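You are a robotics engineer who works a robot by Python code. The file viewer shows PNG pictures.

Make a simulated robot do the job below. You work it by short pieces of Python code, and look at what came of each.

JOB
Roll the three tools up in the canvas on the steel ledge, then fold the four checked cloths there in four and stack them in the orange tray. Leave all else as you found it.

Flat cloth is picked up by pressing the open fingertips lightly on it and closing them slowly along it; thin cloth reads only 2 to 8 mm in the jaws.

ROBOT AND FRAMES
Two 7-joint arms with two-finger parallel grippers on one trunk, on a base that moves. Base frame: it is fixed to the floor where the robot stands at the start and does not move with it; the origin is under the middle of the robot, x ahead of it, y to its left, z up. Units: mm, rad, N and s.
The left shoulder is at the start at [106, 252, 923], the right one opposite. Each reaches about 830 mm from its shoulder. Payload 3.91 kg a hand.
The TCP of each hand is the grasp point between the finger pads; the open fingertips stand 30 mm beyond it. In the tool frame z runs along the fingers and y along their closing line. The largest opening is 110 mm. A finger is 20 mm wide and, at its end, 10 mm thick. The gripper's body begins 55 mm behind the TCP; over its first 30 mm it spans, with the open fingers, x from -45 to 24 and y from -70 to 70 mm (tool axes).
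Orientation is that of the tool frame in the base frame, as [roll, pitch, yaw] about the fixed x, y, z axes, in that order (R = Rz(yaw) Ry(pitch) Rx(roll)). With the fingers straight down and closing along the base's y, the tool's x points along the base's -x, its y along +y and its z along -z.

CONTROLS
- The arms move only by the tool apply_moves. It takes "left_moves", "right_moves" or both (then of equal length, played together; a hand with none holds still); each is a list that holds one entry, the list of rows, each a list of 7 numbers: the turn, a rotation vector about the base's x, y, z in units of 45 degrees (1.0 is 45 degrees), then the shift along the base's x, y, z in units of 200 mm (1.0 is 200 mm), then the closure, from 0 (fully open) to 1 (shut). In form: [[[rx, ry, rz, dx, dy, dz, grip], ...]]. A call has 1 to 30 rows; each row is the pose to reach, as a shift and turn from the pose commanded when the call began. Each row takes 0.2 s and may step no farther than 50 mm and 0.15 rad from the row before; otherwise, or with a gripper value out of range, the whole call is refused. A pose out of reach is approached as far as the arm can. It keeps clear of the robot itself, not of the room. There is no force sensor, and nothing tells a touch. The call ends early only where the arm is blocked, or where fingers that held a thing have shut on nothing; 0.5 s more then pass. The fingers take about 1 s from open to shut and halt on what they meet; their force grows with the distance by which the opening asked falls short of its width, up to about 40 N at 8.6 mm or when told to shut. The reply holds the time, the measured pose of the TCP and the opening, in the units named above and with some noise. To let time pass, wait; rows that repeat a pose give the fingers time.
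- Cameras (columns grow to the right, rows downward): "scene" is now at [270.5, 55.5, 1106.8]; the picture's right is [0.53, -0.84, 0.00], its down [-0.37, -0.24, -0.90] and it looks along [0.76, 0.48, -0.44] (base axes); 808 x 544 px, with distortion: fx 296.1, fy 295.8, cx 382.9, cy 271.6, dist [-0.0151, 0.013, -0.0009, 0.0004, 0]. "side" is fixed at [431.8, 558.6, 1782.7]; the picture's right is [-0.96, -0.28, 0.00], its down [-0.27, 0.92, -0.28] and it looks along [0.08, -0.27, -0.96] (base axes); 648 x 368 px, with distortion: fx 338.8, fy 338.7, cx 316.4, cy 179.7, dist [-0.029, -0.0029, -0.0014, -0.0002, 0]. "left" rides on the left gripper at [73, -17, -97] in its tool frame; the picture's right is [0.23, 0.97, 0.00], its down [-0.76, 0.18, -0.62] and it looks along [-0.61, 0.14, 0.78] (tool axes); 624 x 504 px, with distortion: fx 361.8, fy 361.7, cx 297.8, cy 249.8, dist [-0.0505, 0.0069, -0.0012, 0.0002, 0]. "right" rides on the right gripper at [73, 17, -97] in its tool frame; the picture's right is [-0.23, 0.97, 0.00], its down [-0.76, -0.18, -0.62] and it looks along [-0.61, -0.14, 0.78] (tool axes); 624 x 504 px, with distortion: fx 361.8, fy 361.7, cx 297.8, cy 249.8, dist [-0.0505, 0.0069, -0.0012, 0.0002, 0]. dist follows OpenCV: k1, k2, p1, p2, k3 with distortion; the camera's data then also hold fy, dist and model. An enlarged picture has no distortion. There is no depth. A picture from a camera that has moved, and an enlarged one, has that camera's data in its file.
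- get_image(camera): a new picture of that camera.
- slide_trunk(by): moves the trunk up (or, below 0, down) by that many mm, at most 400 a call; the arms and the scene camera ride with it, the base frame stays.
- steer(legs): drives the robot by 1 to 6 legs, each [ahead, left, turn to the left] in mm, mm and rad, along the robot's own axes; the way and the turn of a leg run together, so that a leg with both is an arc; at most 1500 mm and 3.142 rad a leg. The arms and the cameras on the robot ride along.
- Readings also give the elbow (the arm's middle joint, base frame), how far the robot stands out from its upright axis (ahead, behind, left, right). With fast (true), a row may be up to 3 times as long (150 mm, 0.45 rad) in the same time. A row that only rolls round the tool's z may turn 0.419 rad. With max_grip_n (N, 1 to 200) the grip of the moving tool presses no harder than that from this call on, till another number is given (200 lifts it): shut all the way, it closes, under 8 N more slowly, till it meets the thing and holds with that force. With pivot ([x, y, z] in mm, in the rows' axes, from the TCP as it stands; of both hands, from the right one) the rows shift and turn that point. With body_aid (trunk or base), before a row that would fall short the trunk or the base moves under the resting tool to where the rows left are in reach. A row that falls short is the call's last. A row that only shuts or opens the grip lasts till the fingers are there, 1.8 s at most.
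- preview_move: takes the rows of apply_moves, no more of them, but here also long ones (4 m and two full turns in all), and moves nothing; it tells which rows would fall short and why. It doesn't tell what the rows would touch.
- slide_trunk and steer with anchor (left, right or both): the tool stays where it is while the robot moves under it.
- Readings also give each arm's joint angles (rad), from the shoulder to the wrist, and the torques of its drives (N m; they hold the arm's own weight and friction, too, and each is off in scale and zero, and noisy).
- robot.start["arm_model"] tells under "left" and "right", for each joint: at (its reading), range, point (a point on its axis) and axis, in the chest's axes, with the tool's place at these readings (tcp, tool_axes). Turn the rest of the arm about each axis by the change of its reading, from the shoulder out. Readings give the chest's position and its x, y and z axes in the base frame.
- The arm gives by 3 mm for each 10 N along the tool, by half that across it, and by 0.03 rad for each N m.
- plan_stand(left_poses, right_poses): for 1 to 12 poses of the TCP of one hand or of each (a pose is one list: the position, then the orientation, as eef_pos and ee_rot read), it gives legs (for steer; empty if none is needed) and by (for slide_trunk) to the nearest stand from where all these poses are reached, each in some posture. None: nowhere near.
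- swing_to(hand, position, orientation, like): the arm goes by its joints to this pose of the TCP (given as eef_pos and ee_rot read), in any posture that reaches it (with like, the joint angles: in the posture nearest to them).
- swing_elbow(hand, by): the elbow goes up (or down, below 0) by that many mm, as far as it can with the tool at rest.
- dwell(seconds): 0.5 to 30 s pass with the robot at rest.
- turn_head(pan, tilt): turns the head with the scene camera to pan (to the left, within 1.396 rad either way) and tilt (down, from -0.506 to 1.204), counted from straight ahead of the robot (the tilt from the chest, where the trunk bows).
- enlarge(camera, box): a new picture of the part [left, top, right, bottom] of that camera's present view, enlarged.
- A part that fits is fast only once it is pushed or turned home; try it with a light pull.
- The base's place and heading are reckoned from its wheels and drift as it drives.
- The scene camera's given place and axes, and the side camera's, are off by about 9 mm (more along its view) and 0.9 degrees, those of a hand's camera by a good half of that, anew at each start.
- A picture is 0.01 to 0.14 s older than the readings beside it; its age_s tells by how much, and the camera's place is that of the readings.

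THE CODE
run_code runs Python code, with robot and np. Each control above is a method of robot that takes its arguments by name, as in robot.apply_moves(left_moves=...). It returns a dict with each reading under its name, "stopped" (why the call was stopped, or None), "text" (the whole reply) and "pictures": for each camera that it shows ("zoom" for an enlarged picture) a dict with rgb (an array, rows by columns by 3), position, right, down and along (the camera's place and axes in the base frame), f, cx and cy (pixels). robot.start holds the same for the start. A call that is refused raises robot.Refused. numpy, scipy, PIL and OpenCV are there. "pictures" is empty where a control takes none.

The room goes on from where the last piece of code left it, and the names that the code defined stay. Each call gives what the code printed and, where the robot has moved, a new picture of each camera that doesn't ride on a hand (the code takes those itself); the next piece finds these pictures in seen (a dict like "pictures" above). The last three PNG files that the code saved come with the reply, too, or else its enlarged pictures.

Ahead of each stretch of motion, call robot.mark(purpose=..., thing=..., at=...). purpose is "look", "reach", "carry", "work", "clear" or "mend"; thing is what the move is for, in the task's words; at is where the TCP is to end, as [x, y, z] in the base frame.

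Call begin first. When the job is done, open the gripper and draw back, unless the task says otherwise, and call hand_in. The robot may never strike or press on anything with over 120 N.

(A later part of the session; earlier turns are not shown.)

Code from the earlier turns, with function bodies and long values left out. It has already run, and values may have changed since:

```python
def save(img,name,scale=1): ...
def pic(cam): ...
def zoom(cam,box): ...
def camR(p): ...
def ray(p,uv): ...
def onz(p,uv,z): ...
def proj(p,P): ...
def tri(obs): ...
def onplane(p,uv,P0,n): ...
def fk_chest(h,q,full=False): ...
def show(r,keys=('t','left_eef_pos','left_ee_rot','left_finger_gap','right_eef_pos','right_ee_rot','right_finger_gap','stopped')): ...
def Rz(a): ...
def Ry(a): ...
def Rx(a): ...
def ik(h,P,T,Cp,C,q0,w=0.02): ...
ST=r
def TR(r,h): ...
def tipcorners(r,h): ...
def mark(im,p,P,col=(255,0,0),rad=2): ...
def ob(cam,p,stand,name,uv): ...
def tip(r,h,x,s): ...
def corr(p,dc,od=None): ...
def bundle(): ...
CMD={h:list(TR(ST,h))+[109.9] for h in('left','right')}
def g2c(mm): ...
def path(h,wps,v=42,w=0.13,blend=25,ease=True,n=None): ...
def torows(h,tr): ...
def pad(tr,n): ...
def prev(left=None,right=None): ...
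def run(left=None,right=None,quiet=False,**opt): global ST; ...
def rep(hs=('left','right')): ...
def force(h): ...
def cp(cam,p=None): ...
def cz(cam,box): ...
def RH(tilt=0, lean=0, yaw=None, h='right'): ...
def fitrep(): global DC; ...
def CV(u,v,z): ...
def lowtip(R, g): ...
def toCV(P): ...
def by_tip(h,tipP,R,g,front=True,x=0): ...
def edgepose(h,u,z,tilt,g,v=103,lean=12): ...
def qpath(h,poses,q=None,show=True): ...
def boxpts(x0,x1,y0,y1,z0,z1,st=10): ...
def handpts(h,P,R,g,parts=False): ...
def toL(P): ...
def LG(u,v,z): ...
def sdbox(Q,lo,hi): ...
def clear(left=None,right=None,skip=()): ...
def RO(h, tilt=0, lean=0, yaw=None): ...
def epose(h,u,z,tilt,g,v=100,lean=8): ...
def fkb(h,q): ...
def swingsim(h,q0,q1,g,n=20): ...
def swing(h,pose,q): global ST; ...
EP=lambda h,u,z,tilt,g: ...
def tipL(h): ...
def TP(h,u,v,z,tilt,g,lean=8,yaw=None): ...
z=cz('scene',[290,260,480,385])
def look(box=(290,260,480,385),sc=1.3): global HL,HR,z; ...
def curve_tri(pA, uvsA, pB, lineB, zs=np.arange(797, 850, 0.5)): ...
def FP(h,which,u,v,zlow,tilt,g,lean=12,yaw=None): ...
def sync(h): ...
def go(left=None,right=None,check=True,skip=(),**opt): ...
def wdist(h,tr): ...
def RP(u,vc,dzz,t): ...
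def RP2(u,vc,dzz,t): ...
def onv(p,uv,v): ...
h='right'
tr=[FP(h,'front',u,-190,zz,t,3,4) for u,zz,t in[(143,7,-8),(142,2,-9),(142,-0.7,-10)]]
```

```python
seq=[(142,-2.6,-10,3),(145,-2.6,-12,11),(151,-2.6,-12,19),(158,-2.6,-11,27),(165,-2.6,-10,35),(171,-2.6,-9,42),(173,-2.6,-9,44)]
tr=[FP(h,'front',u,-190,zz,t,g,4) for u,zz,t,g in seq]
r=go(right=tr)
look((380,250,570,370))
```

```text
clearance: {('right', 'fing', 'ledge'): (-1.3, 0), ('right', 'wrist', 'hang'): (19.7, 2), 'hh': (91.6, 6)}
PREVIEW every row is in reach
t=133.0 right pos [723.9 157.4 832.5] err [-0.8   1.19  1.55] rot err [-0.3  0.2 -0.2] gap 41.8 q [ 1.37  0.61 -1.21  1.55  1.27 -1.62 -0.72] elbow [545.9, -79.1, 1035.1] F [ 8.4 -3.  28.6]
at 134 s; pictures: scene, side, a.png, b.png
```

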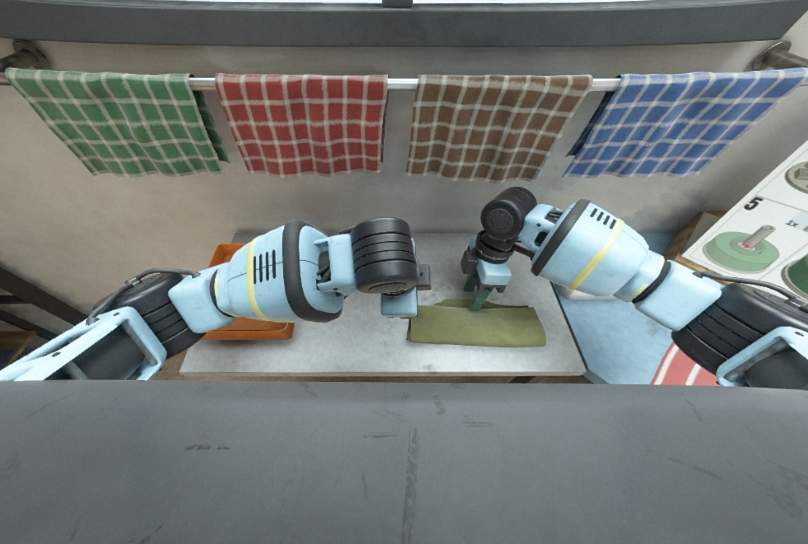

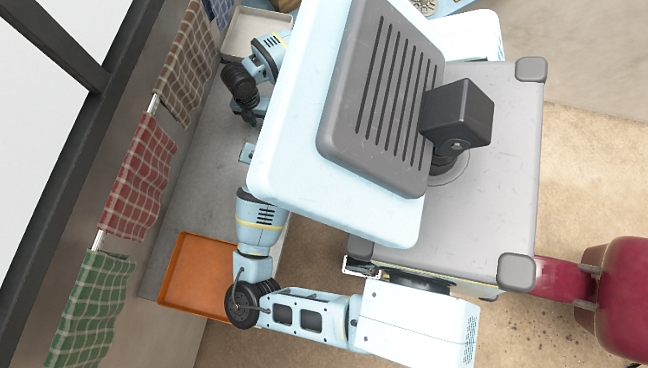

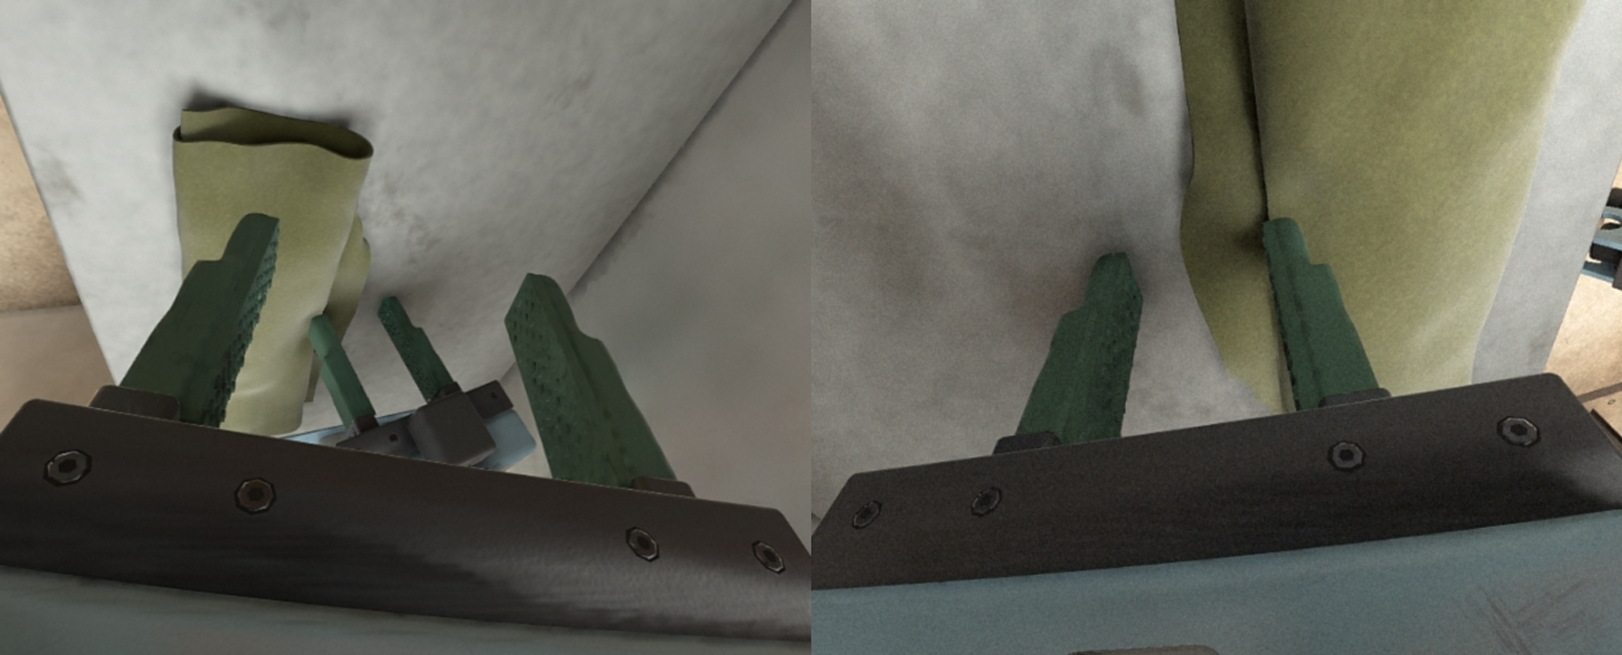

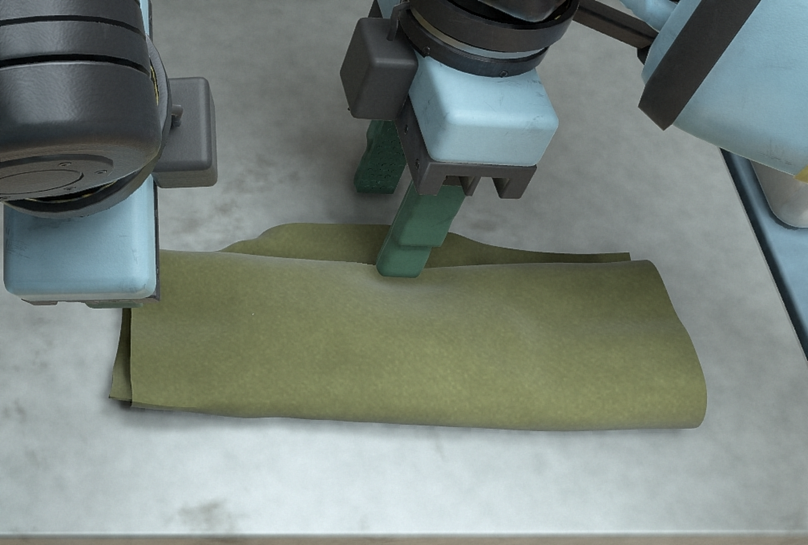

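```python
print('tail',toL(onz(z,[(280,225),(370,225),(450,232),(520,250),(630,254)],802)),'U',toL(onz(z,[(170,252),(300,259),(520,263),(650,261)],812)),'rear',toL(onz(z,[(135,405),(400,424),(700,428)],812)))
trR=path('right',[FP('right','front',170,-193,42,-6,50,10),FP('right','front',140,-203,48,0,100,26),FP('right','front',132,-205,25,0,102,30),FP('right','front',131,-205,4,0,102,30)],v=26,w=0.13,blend=8)
trL=path('left',[FP('left','mid',142,-110,62,8,20,26),FP('left','mid',143,-150,40,2,3,32),FP('left','mid',143,-170,9,0,3,33)],v=26,w=0.13,blend=8,n=len(trR))
robot.mark(purpose='mend',thing='the loose end of the canvas roll',at=trR[-1][0].tolist())
r=go(left=trL,right=trR)
look((380,250,570,370))
```

```text
tail [[ 154.14 -137.16  802.  ]
 [ 154.02 -183.18  802.  ]
 [ 149.76 -223.22  802.  ]
 [ 139.15 -256.31  802.  ]
 [ 136.69 -311.17  802.  ]] U [[ 132.7   -78.19  812.  ]
 [ 128.57 -141.9   812.  ]
 [ 126.03 -249.8   812.  ]
 [ 126.97 -314.15  812.  ]] rear [[  52.73  -55.87  812.  ]
 [  43.26 -175.08  812.  ]
 [  40.93 -310.25  812.  ]]
clearance: {('right', 'fing', 'ledge'): (5.3, 7), ('left', 'fing', 'ledge'): (8.5, 7), 'hh': (18.4, 7)}
PREVIEW every row is in reach
t=136.3 left pos [709.2 193.2 836.3] err [ 0.01 -0.49  0.19] rot err [-0.4 -0.2  0.1] gap 2.0 q [ 1.23 -0.06 -1.12  1.24  1.02 -1.19 -0.53] elbow [521.0, 547.0, 978.2] F [12.2 -4.9 18.6]
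t=136.3 right pos [651.3 123.9 833. ] err [ 0.51  0.63 -0.28] rot err [ 0.1  0.3 -0.1] gap 101.8 q [ 1.04  1.   -1.01  1.92  1.47 -1.13 -0.89] elbow [438.0, -184.1, 1036.8] F [ -1.4 -10.8  30.4]
at 137 s; pictures: scene, side, a.png, b.png
```

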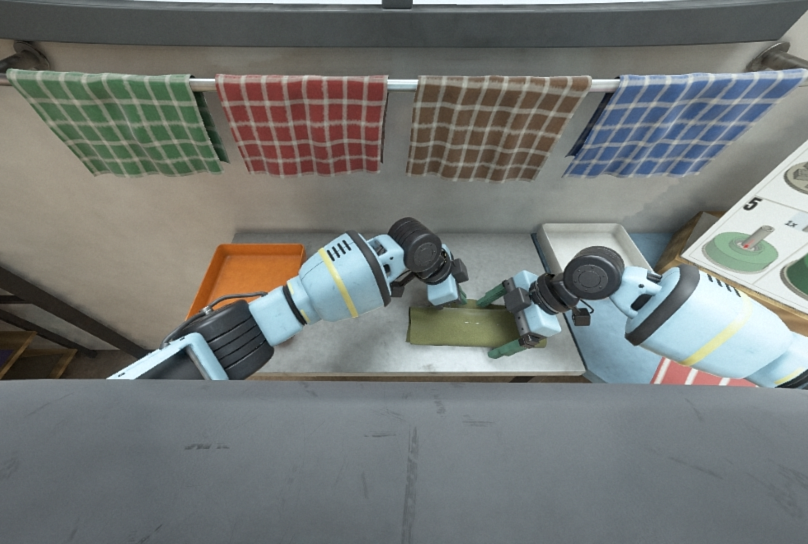

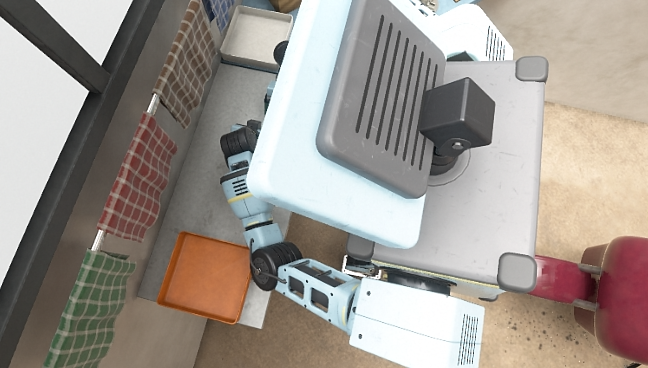

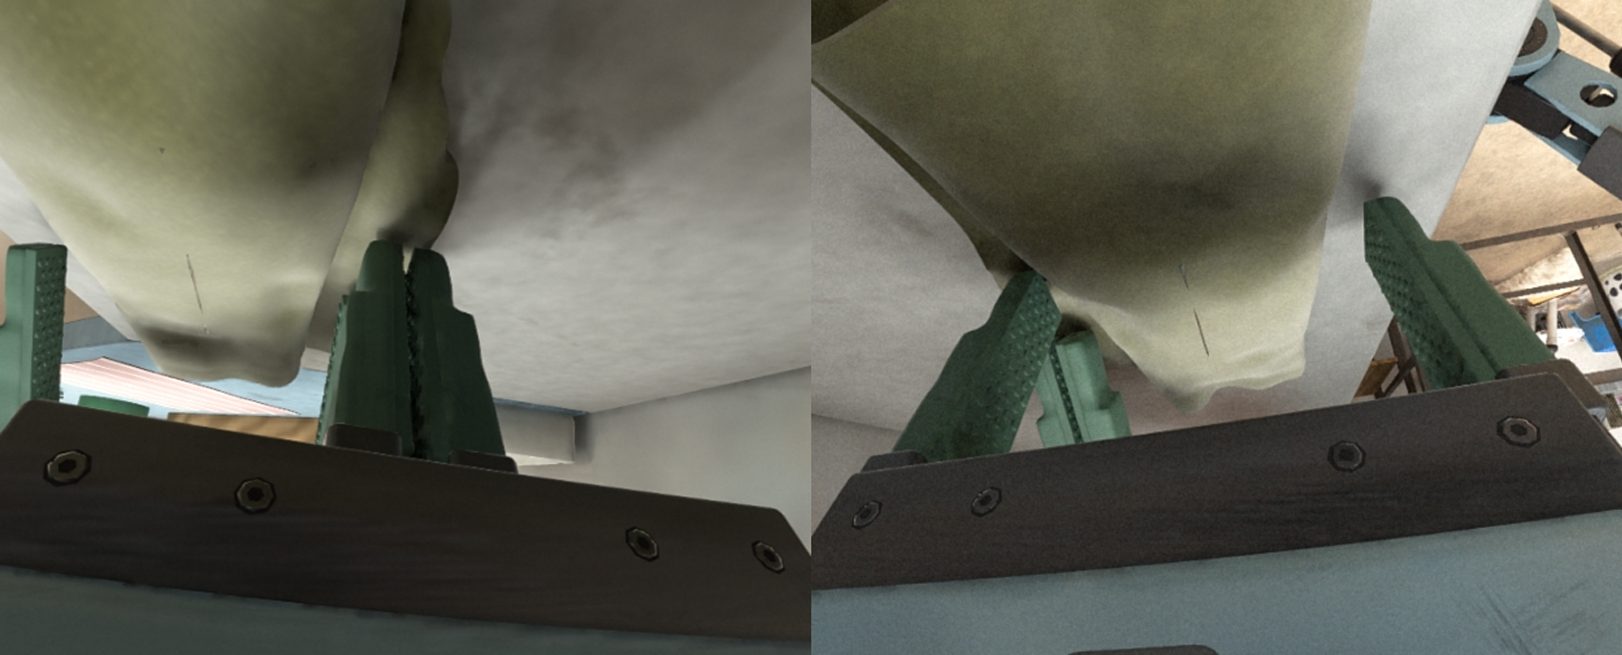

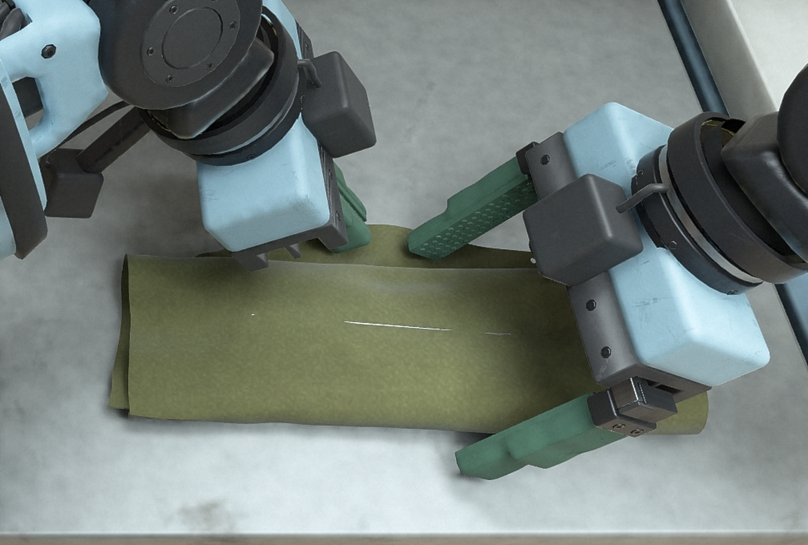

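```python
trL=[FP('left','mid',141,-170,zz,0,2,33) for zz in(4,0.5,-0.5)]
trR=[FP('right','front',u,-205,4,0,g,30) for u,g in[(128,98),(124,94),(121,92)]]
r=go(left=trL,right=trR)
ez=TR(ST,'left')[0][2]-CMD['left'][0][2];zz=-0.5+ez-4.5;print(zz)
trL=[FP('left','mid',u,-170,zz,0,2,33) for u in(141,144,151,159,166,171)]
trR=[FP('right','front',u,-205,4,0,g,30) for u,g in[(120,90),(119,89),(118,88),(117,87),(116,86),(116,86)]]
r=go(left=trL,right=trR)
look((380,250,570,370))
```

```text
clearance: {('right', 'fing', 'ledge'): (5.3, 0), ('left', 'fing', 'ledge'): (-1.0, 2), 'hh': (18.1, 0)}
PREVIEW every row is in reach
t=137.9 left pos [707.3 192.9 832.1] err [ 0.1  -0.65  5.49] rot err [-0.8 -0.4  0. ] gap 0.0 q [ 1.22 -0.05 -1.12  1.24  1.01 -1.17 -0.54] elbow [519.2, 547.9, 974.9] F [14.3 -6.3  8.2]
t=137.9 right pos [645.7 123.9 833.8] err [-0.1   0.97  0.52] rot err [ 0.1  0.3 -0.1] gap 90.8 q [ 1.03  1.02 -1.01  1.94  1.47 -1.13 -0.88] elbow [434.9, -187.1, 1038.1] F [ -0.  -11.4  29.5]
0.4934926114869995
clearance: {('right', 'fing', 'ledge'): (5.3, 0), ('left', 'fing', 'ledge'): (-0.0, 0), 'hh': (18.5, 0)}
PREVIEW every row is in reach
t=139.8 left pos [735.6 193.5 832.3] err [-1.53 -2.07  4.7 ] rot err [-0.9 -0.1 -0.2] gap 0.0 q [ 1.26 -0.1  -1.09  1.09  1.06 -1.16 -0.64] elbow [527.9, 532.9, 988.9] F [ 21.7 -10.3   6.3]
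t=139.8 right pos [643.7 123.4 833.7] err [-0.11  0.6   0.42] rot err [ 0.1 -0.  -0.2] gap 85.0 q [ 1.02  1.02 -1.01  1.95  1.46 -1.12 -0.87] elbow [434.1, -188.1, 1039.1] F [ -4.2 -12.6  30.7]
at 141 s; pictures: scene, side, a.png, b.png
```

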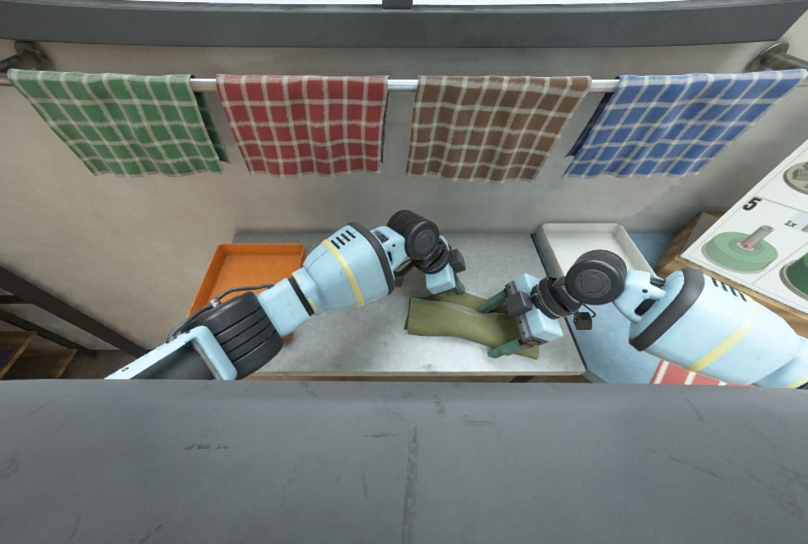

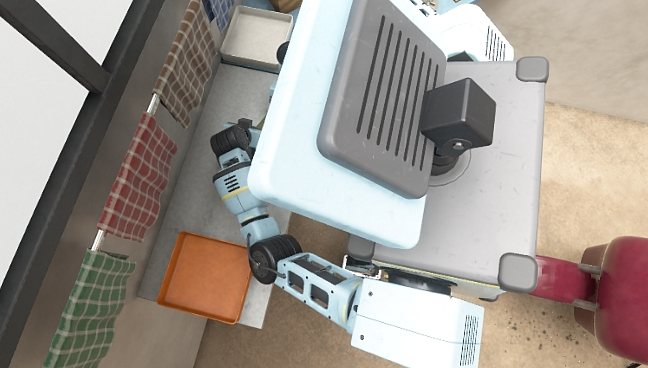

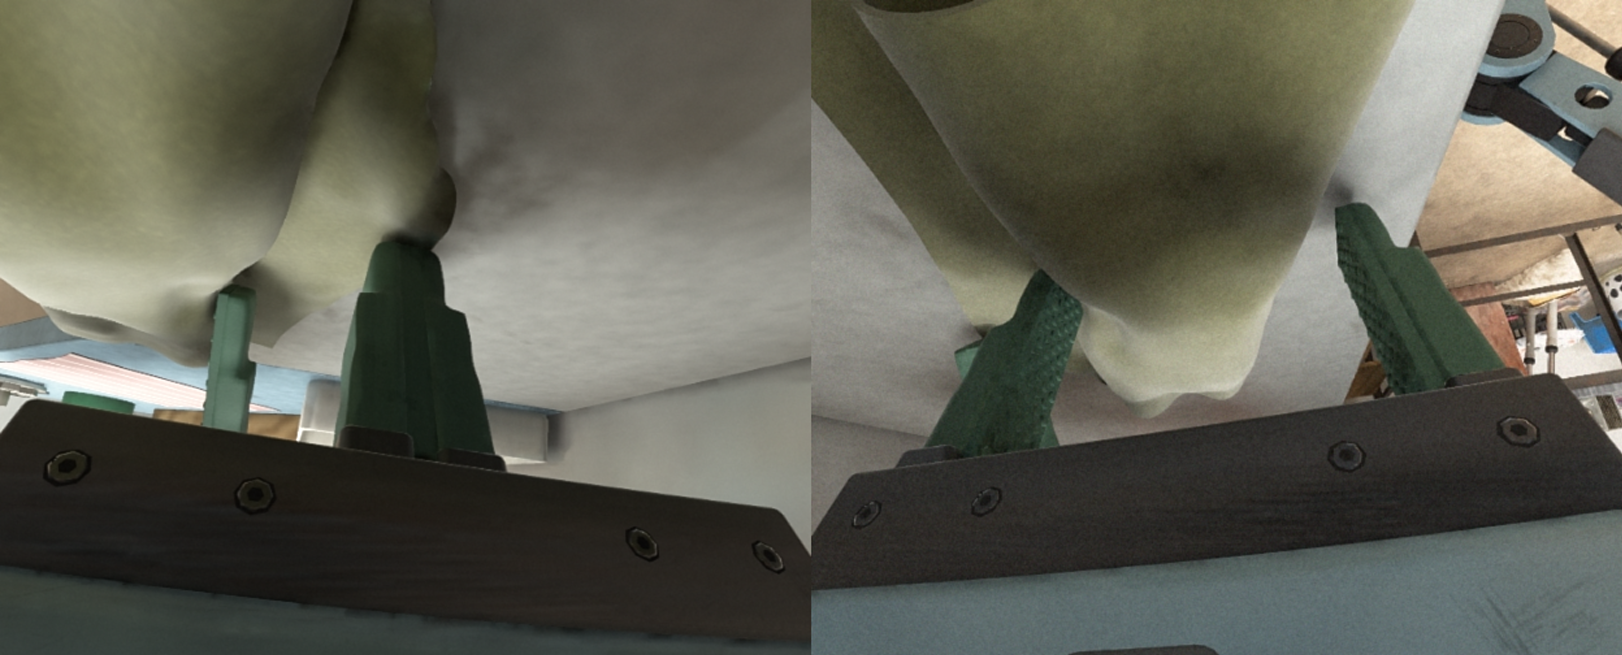

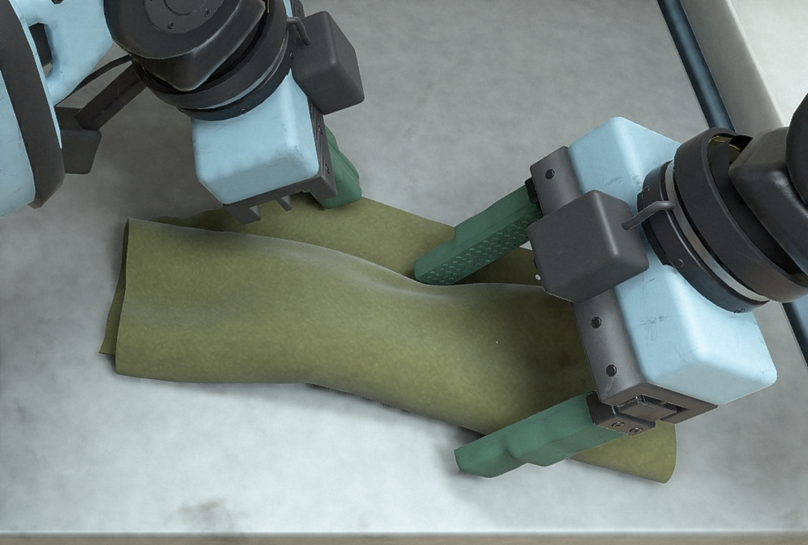

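```python
print('tail',toL(onz(z,[(215,209),(365,197),(450,225),(520,248)],802)),'U',toL(onz(z,[(130,220),(250,235),(320,245),(420,283),(520,286)],812)),'rear',toL(onz(z,[(120,373),(310,383),(480,430),(665,481)],812)))
trL=path('left',[FP('left','mid',171,-166,16,0,2,31),FP('left','front',160,-140,28,-3,4,16),FP('left','front',157,-138,10,-4,4,12)],v=22,w=0.12,blend=5,n=9)
trR=path('right',[FP('right','front',121,-207,30,0,92,28),FP('right','front',128,-222,50,0,70,20),FP('right','front',140,-231,42,-3,10,13),FP('right','front',138,-232,10,-4,4,12)],v=22,w=0.12,blend=6,n=9)
print(np.array([toL(P+R@np.array([0,g/2,30]))[0] for P,R,g in trR]).round(0).tolist())
robot.mark(purpose='mend',thing='the loose end of the canvas roll',at=trR[-1][0].tolist())
r=go(left=trL,right=trR)
look((380,250,570,370))
```

```text
tail [[ 163.78 -105.21  802.  ]
 [ 170.91 -184.06  802.  ]
 [ 153.83 -224.74  802.  ]
 [ 140.19 -257.34  802.  ]] U [[ 151.13  -59.72  812.  ]
 [ 142.21 -119.22  812.  ]
 [ 136.36 -153.39  812.  ]
 [ 114.9  -198.97  812.  ]
 [ 113.11 -247.38  812.  ]] rear [[  68.13  -50.05  812.  ]
 [  62.88 -137.67  812.  ]
 [  39.89 -211.24  812.  ]
 [  16.12 -287.57  812.  ]]
[[30.0, -206.0, 816.0], [30.0, -208.0, 833.0], [46.0, -216.0, 844.0], [66.0, -223.0, 851.0], [94.0, -226.0, 848.0], [121.0, -230.0, 845.0], [131.0, -231.0, 832.0], [133.0, -232.0, 818.0], [134.0, -232.0, 811.0]]
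clearance: {('right', 'fing', 'ledge'): (11.3, 8), ('left', 'fing', 'ledge'): (5.7, 0), 'hh': (34.5, 8)}
PREVIEW every row is in reach
t=143.3 left pos [722.3 215.9 839. ] err [ 0.56 -0.58  0.32] rot err [-0.2 -0.3  0.1] gap 4.1 q [ 1.4  -0.19 -1.19  0.99  1.02 -1.47 -0.5 ] elbow [544.8, 503.0, 1026.0] F [ 22.4 -12.7  15.6]
t=143.3 right pos [710.  109.5 840.6] err [0.06 0.53 0.12] rot err [-0.   0.1  0.1] gap 3.2 q [ 1.25  0.82 -1.09  1.71  1.32 -1.48 -0.81] elbow [499.7, -138.1, 1038.0] F [ 3.  -5.3 29.7]
at 143 s; pictures: scene, side, a.png, b.png
```

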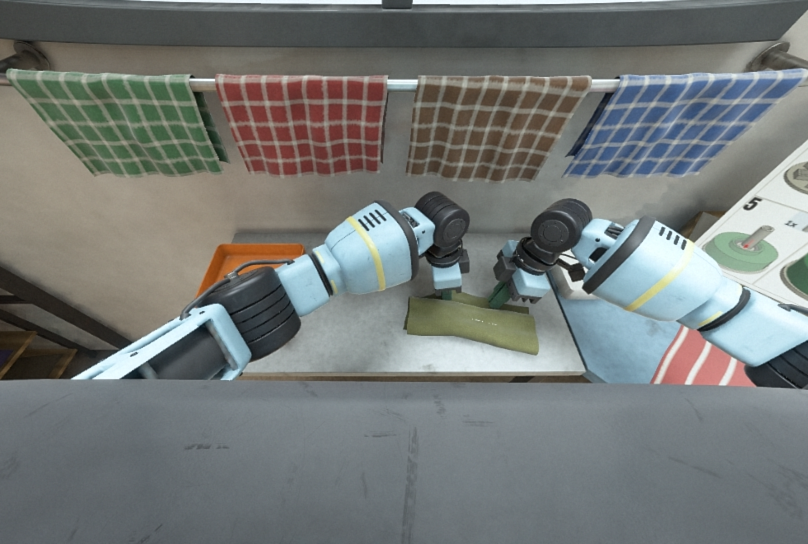

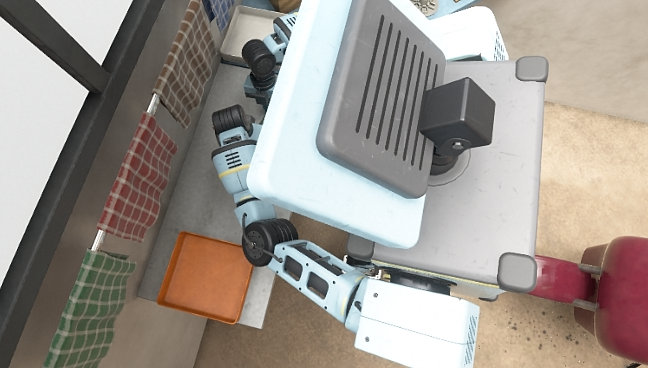

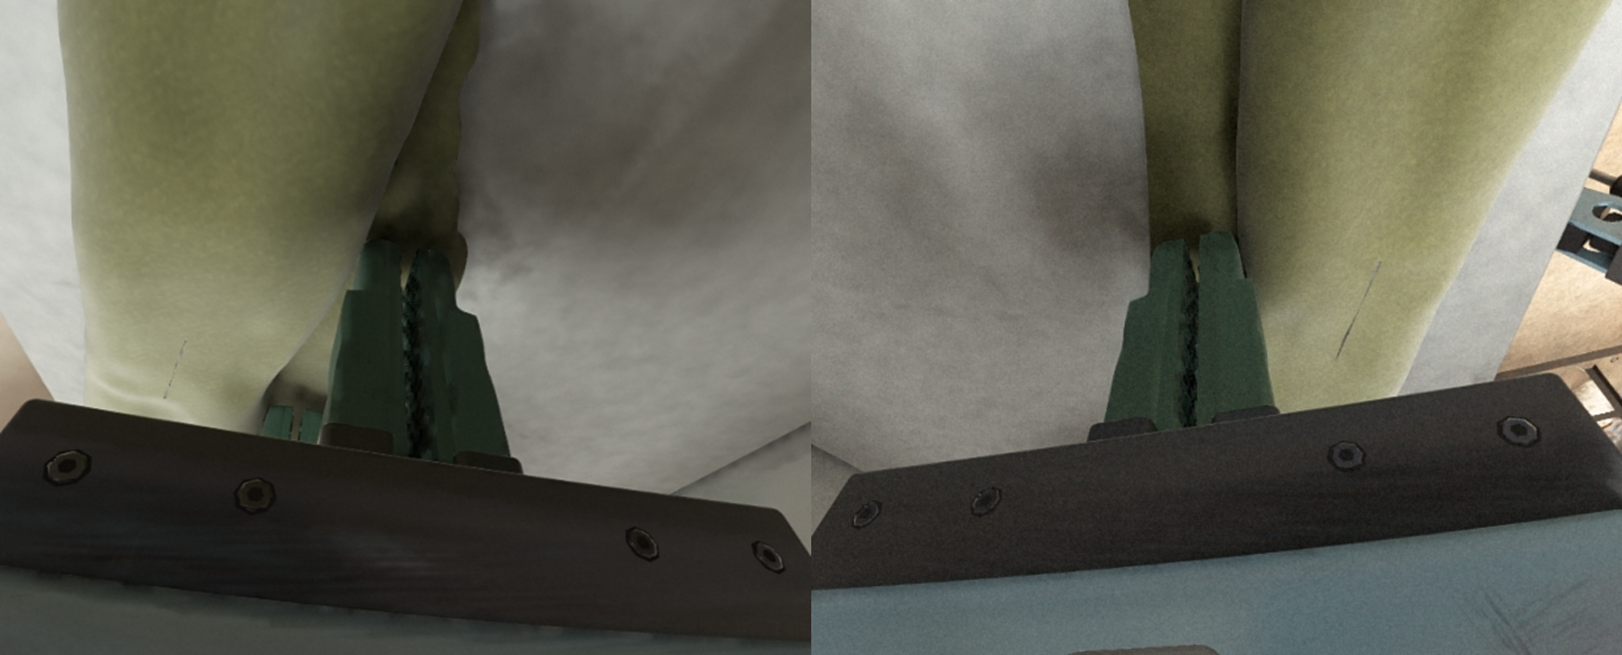

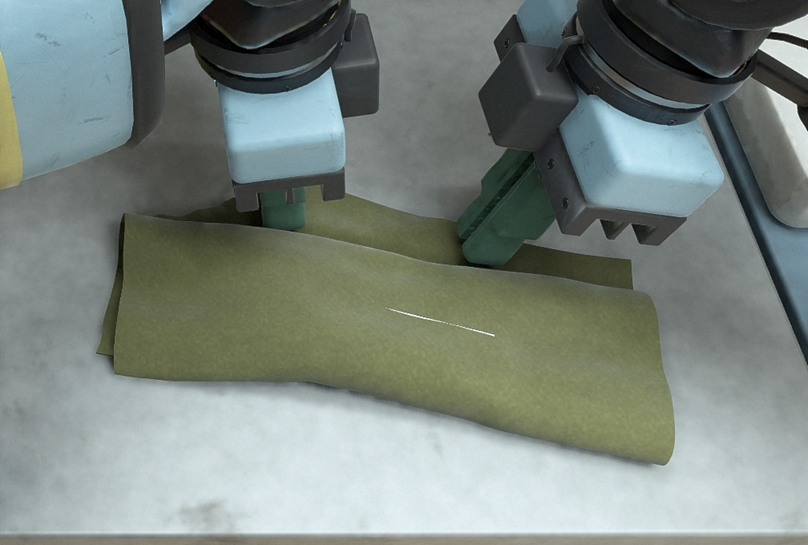

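```python
import inspect
look((330,250,560,400))
s=cp('scene');save(s['rgb'],'c.png',1.5)
rep()
```

```text
t=143.3 left pos [722.3 215.9 839. ] err [ 0.56 -0.58  0.32] rot err [-0.2 -0.3  0.1] gap 4.1 q [ 1.4  -0.19 -1.19  0.99  1.02 -1.47 -0.5 ] elbow [544.8, 503.0, 1026.0] F [ 22.4 -12.7  15.6]
t=143.3 right pos [710.  109.5 840.6] err [0.06 0.53 0.12] rot err [-0.   0.1  0.1] gap 3.2 q [ 1.25  0.82 -1.09  1.71  1.32 -1.48 -0.81] elbow [499.7, -138.1, 1038.0] F [ 3.  -5.3 29.7]
at 143 s; pictures: a.png, b.png, c.png
```

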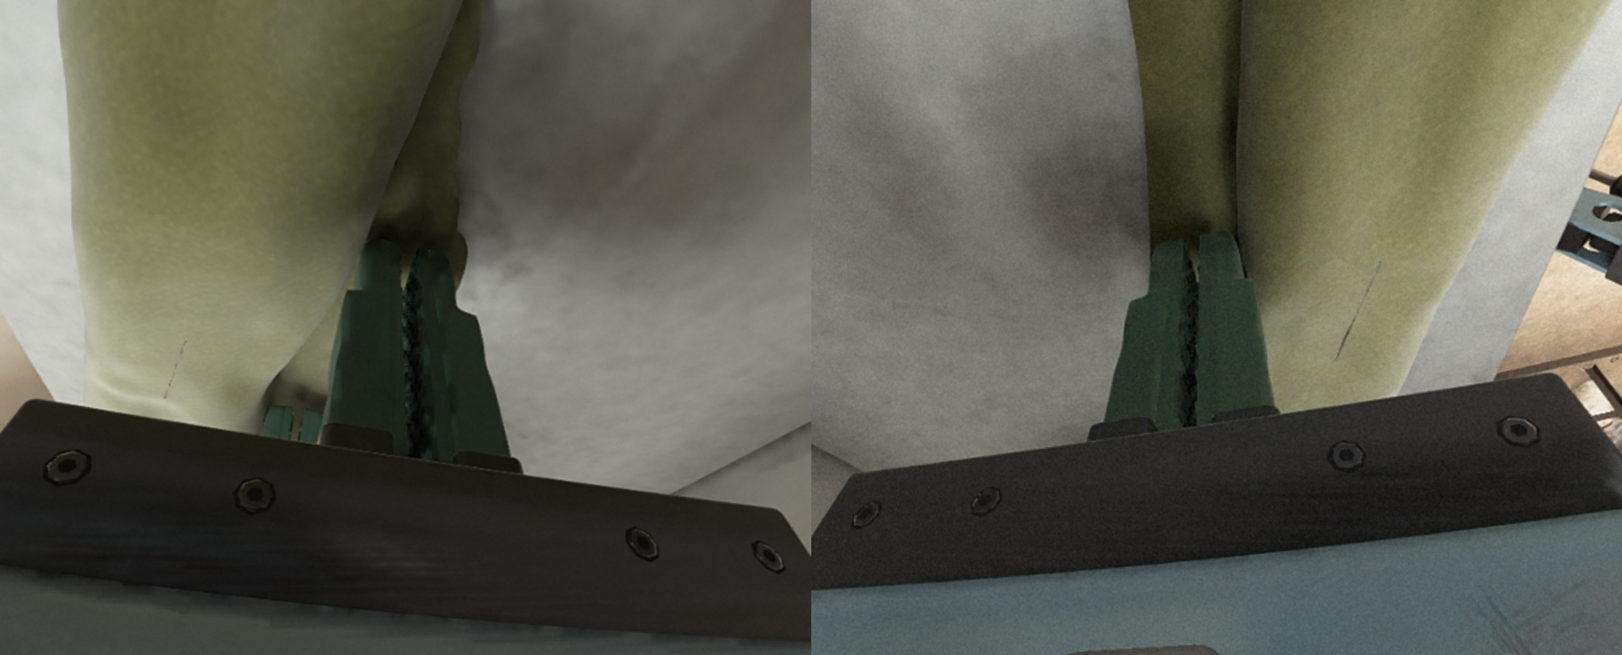

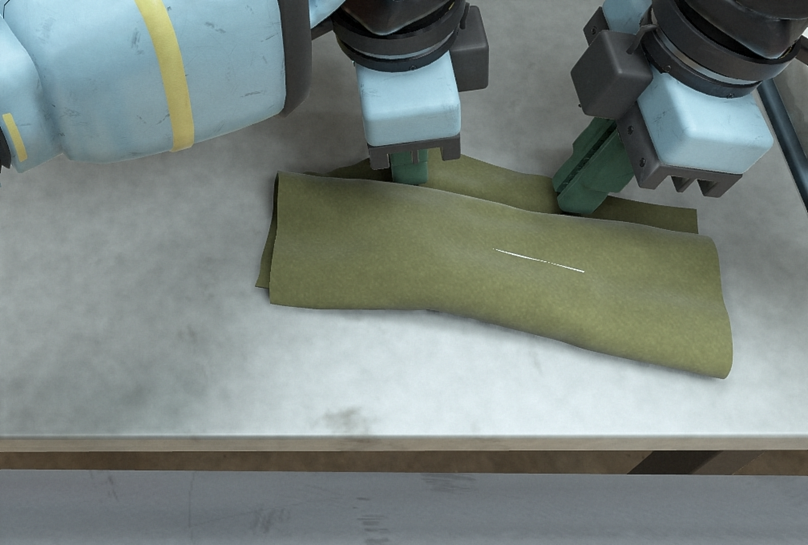

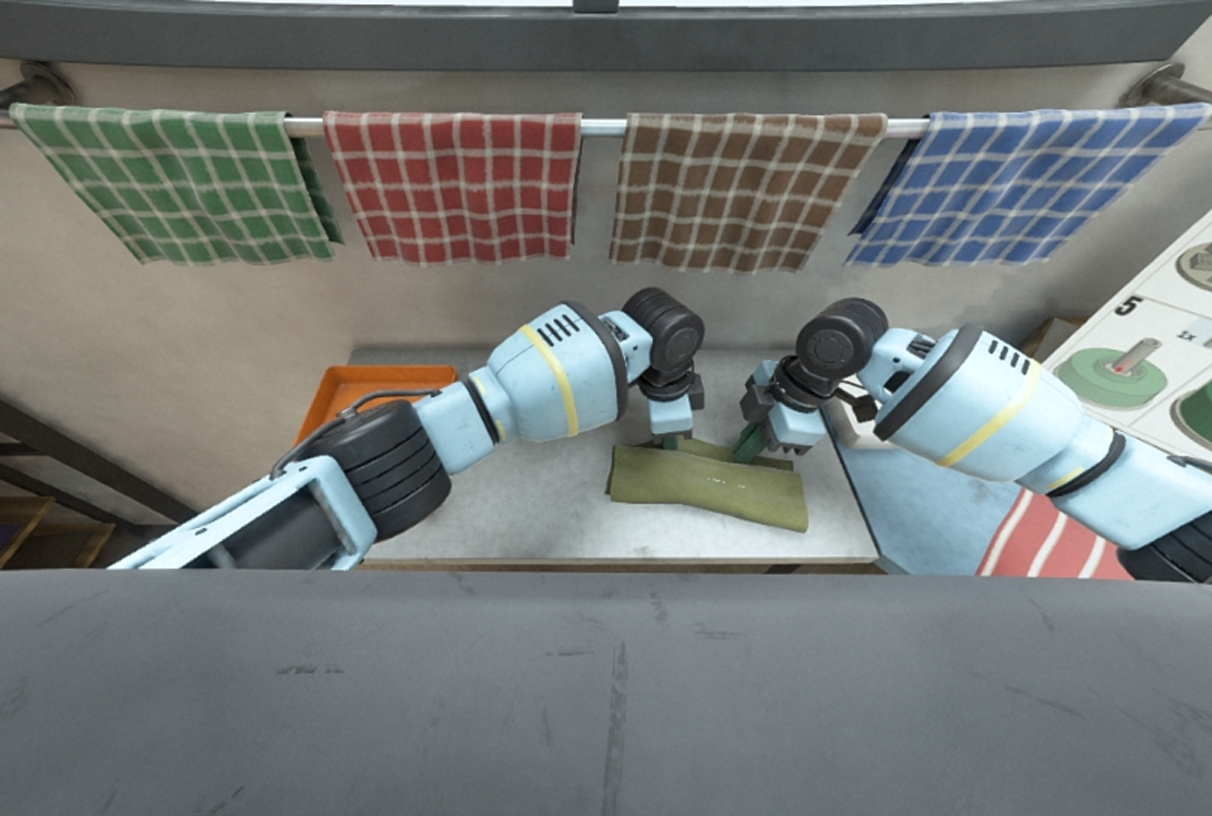

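```python
pl=FP('left','front',157,-138,1.5,-4,4,12);pr=FP('right','front',138,-232,-3,-4,4,12)
robot.mark(purpose='work',thing='canvas',at=pr[0].round().tolist())
r=go(path('left',[pl],n=2),path('right',[pr],n=2))
look((330,250,560,400))
```

```text
clearance: {('right', 'fing', 'ledge'): (-1.7, 1), ('left', 'fing', 'ledge'): (1.0, 1), 'hh': (34.5, 0)}
PREVIEW every row is in reach
t=144.1 left pos [721.4 216.3 833.5] err [-0.34 -0.18  3.32] rot err [-0.3 -0.5  0.1] gap 4.1 q [ 1.39 -0.19 -1.2   0.98  1.01 -1.46 -0.51] elbow [543.8, 502.9, 1023.1] F [ 28.4 -19.7   5.6]
t=144.1 right pos [710.3 109.9 830.6] err [0.36 0.93 3.12] rot err [ 0.  -0.1  0.1] gap 2.9 q [ 1.26  0.82 -1.12  1.7   1.31 -1.45 -0.81] elbow [499.9, -138.2, 1036.9] F [ 1.8 -5.7 25.3]
at 144 s; pictures: scene, side, a.png, b.png
```

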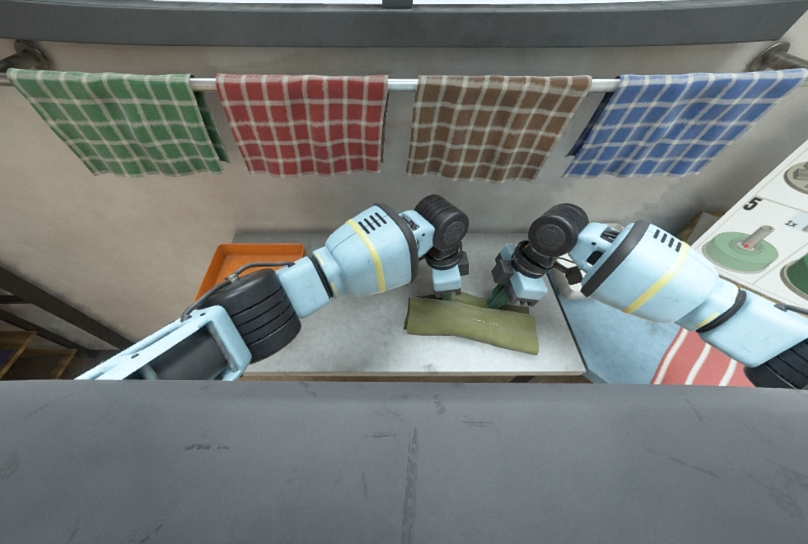

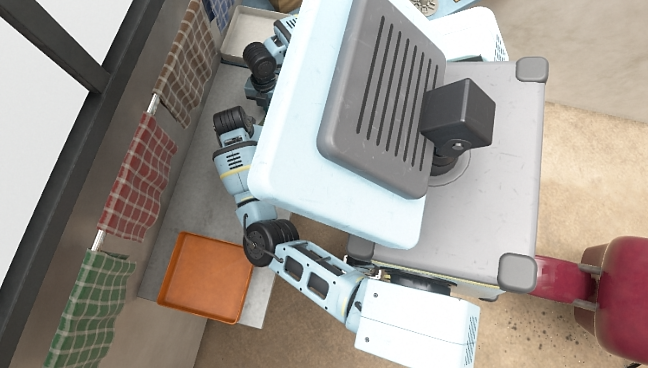

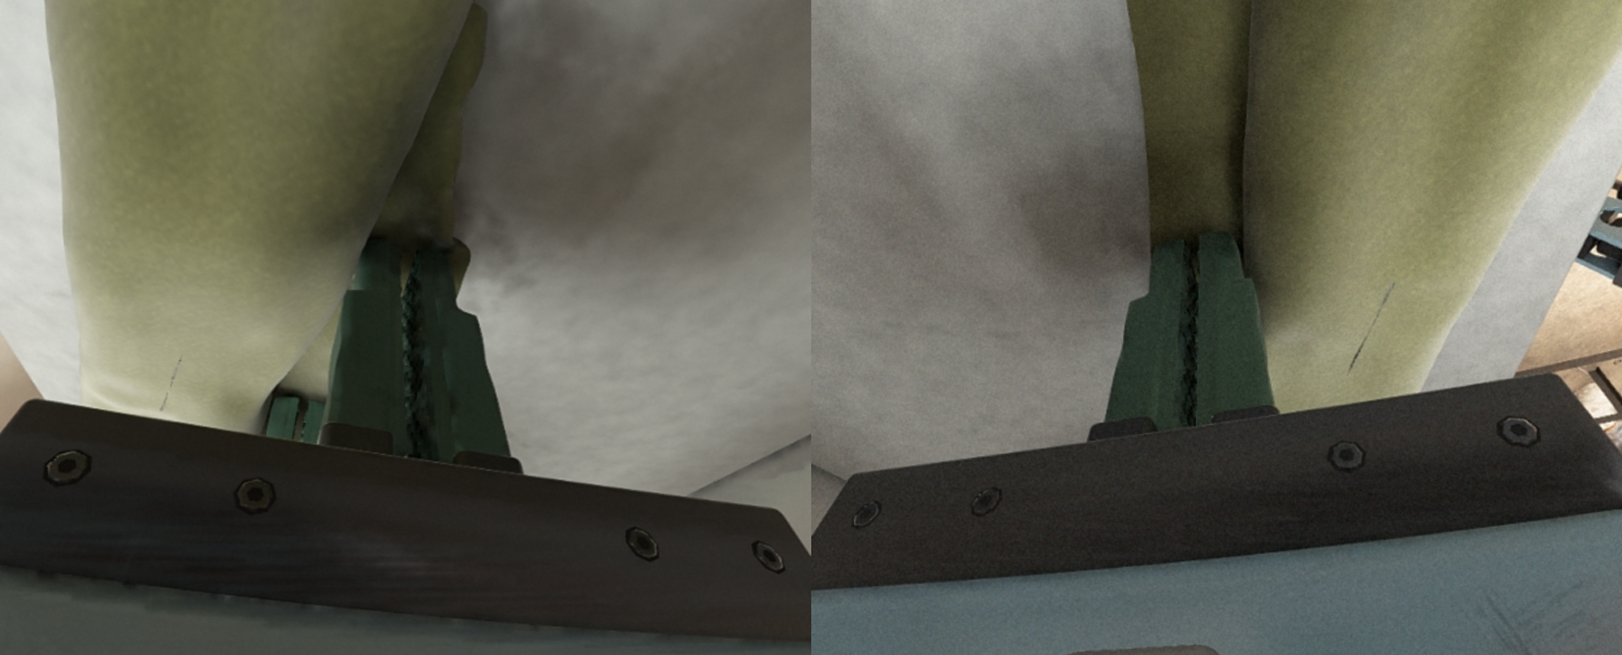

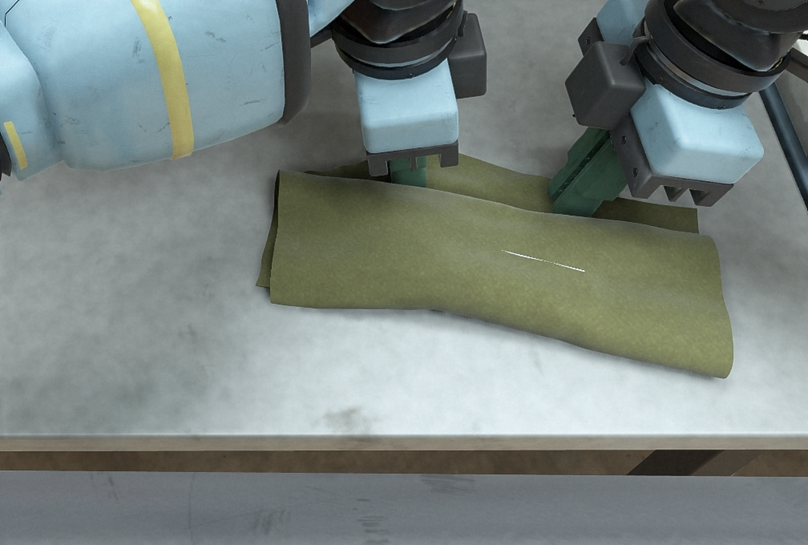

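```python
pl=FP('left','front',177,-138,1.0,-4,36,12);pr=FP('right','front',170,-232,-3.3,-4,36,12)
robot.mark(purpose='work',thing='canvas',at=pr[0].round().tolist())
r=go(path('left',[pl],n=5),path('right',[pr],n=5))
look((330,250,560,400))
```

```text
clearance: {('right', 'fing', 'ledge'): (-2.0, 4), ('left', 'fing', 'ledge'): (0.5, 4), 'hh': (34.6, 2)}
PREVIEW every row is in reach
t=145.6 left pos [724.6 215.9 834.2] err [-1.17 -0.85  3.4 ] rot err [-0.1 -0.2 -0.1] gap 35.7 q [ 1.4  -0.2  -1.19  0.95  1.02 -1.46 -0.53] elbow [545.0, 499.1, 1026.0] F [ 30.1 -19.1   4.9]
t=145.6 right pos [725.5 111.5 831.6] err [-0.44  1.45  3.3 ] rot err [ 0.2 -0.3 -0.3] gap 35.4 q [ 1.28  0.79 -1.12  1.63  1.32 -1.45 -0.84] elbow [507.9, -130.1, 1036.9] F [ 7.9 -4.7 22.3]
at 146 s; pictures: scene, side, a.png, b.png
```

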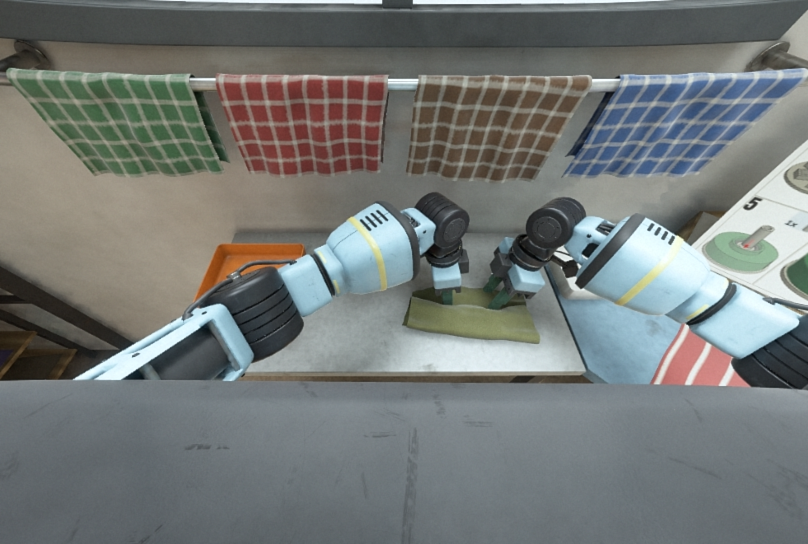

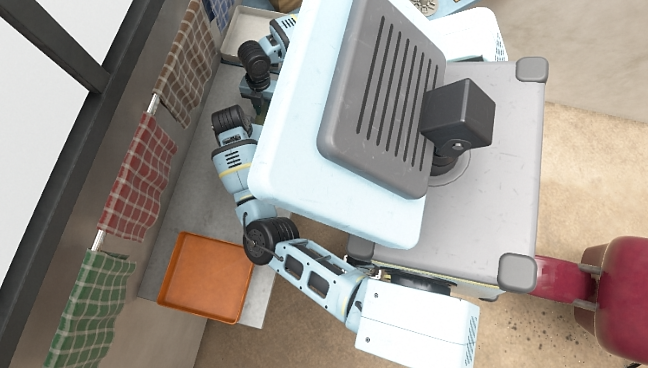

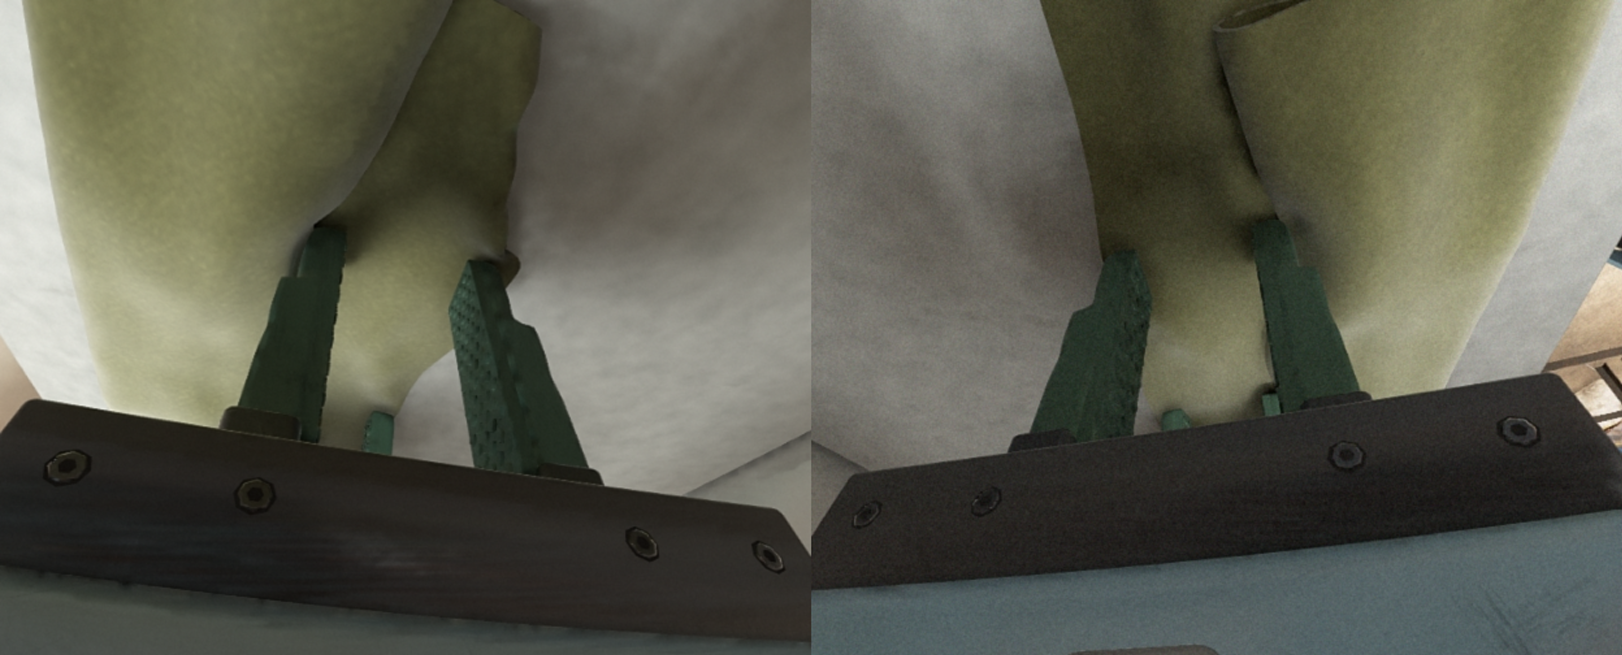

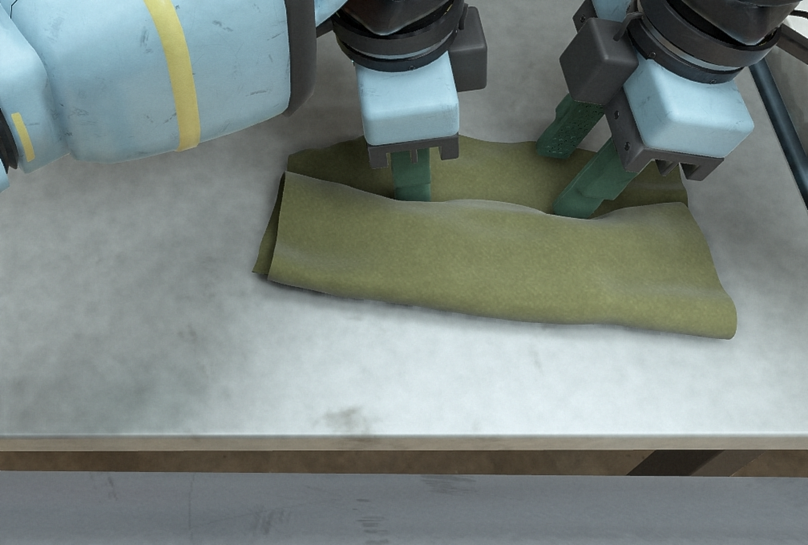

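```python
for n,uv,zz in [('rearL',(270,279),803),('rear2',(420,305),803),('rear3',(560,324),803),('rearR',(733,336),803),('frontL',(286,173),815),('front2',(410,201),818),('frontM',(490,201),818),('front3',(580,219),818),('frontR',(688,203),815),('tailL',(290,156),799),('tailM',(510,141),799),('tailR',(682,170),799)]:
    print(n,toL(onz(z,uv,zz)).round(0))
z2=cz('scene',(385,275,470,345));save(z2['rgb'],'c.png')
z3=cz('scene',(470,280,555,350));save(z3['rgb'],'d.png')
```

```text
rearL [[ 87. -49. 803.]]
rear2 [[  71. -134.  803.]]
rear3 [[  59. -211.  803.]]
rearR [[  51. -307.  803.]]
frontL [[152. -61. 815.]]
front2 [[ 130. -133.  818.]]
frontM [[ 130. -181.  818.]]
front3 [[ 118. -231.  818.]]
frontR [[ 130. -300.  815.]]
tailL [[174. -66. 799.]]
tailM [[ 185. -208.  799.]]
tailR [[ 163. -312.  799.]]
at 151 s; pictures: c.png, d.png
```

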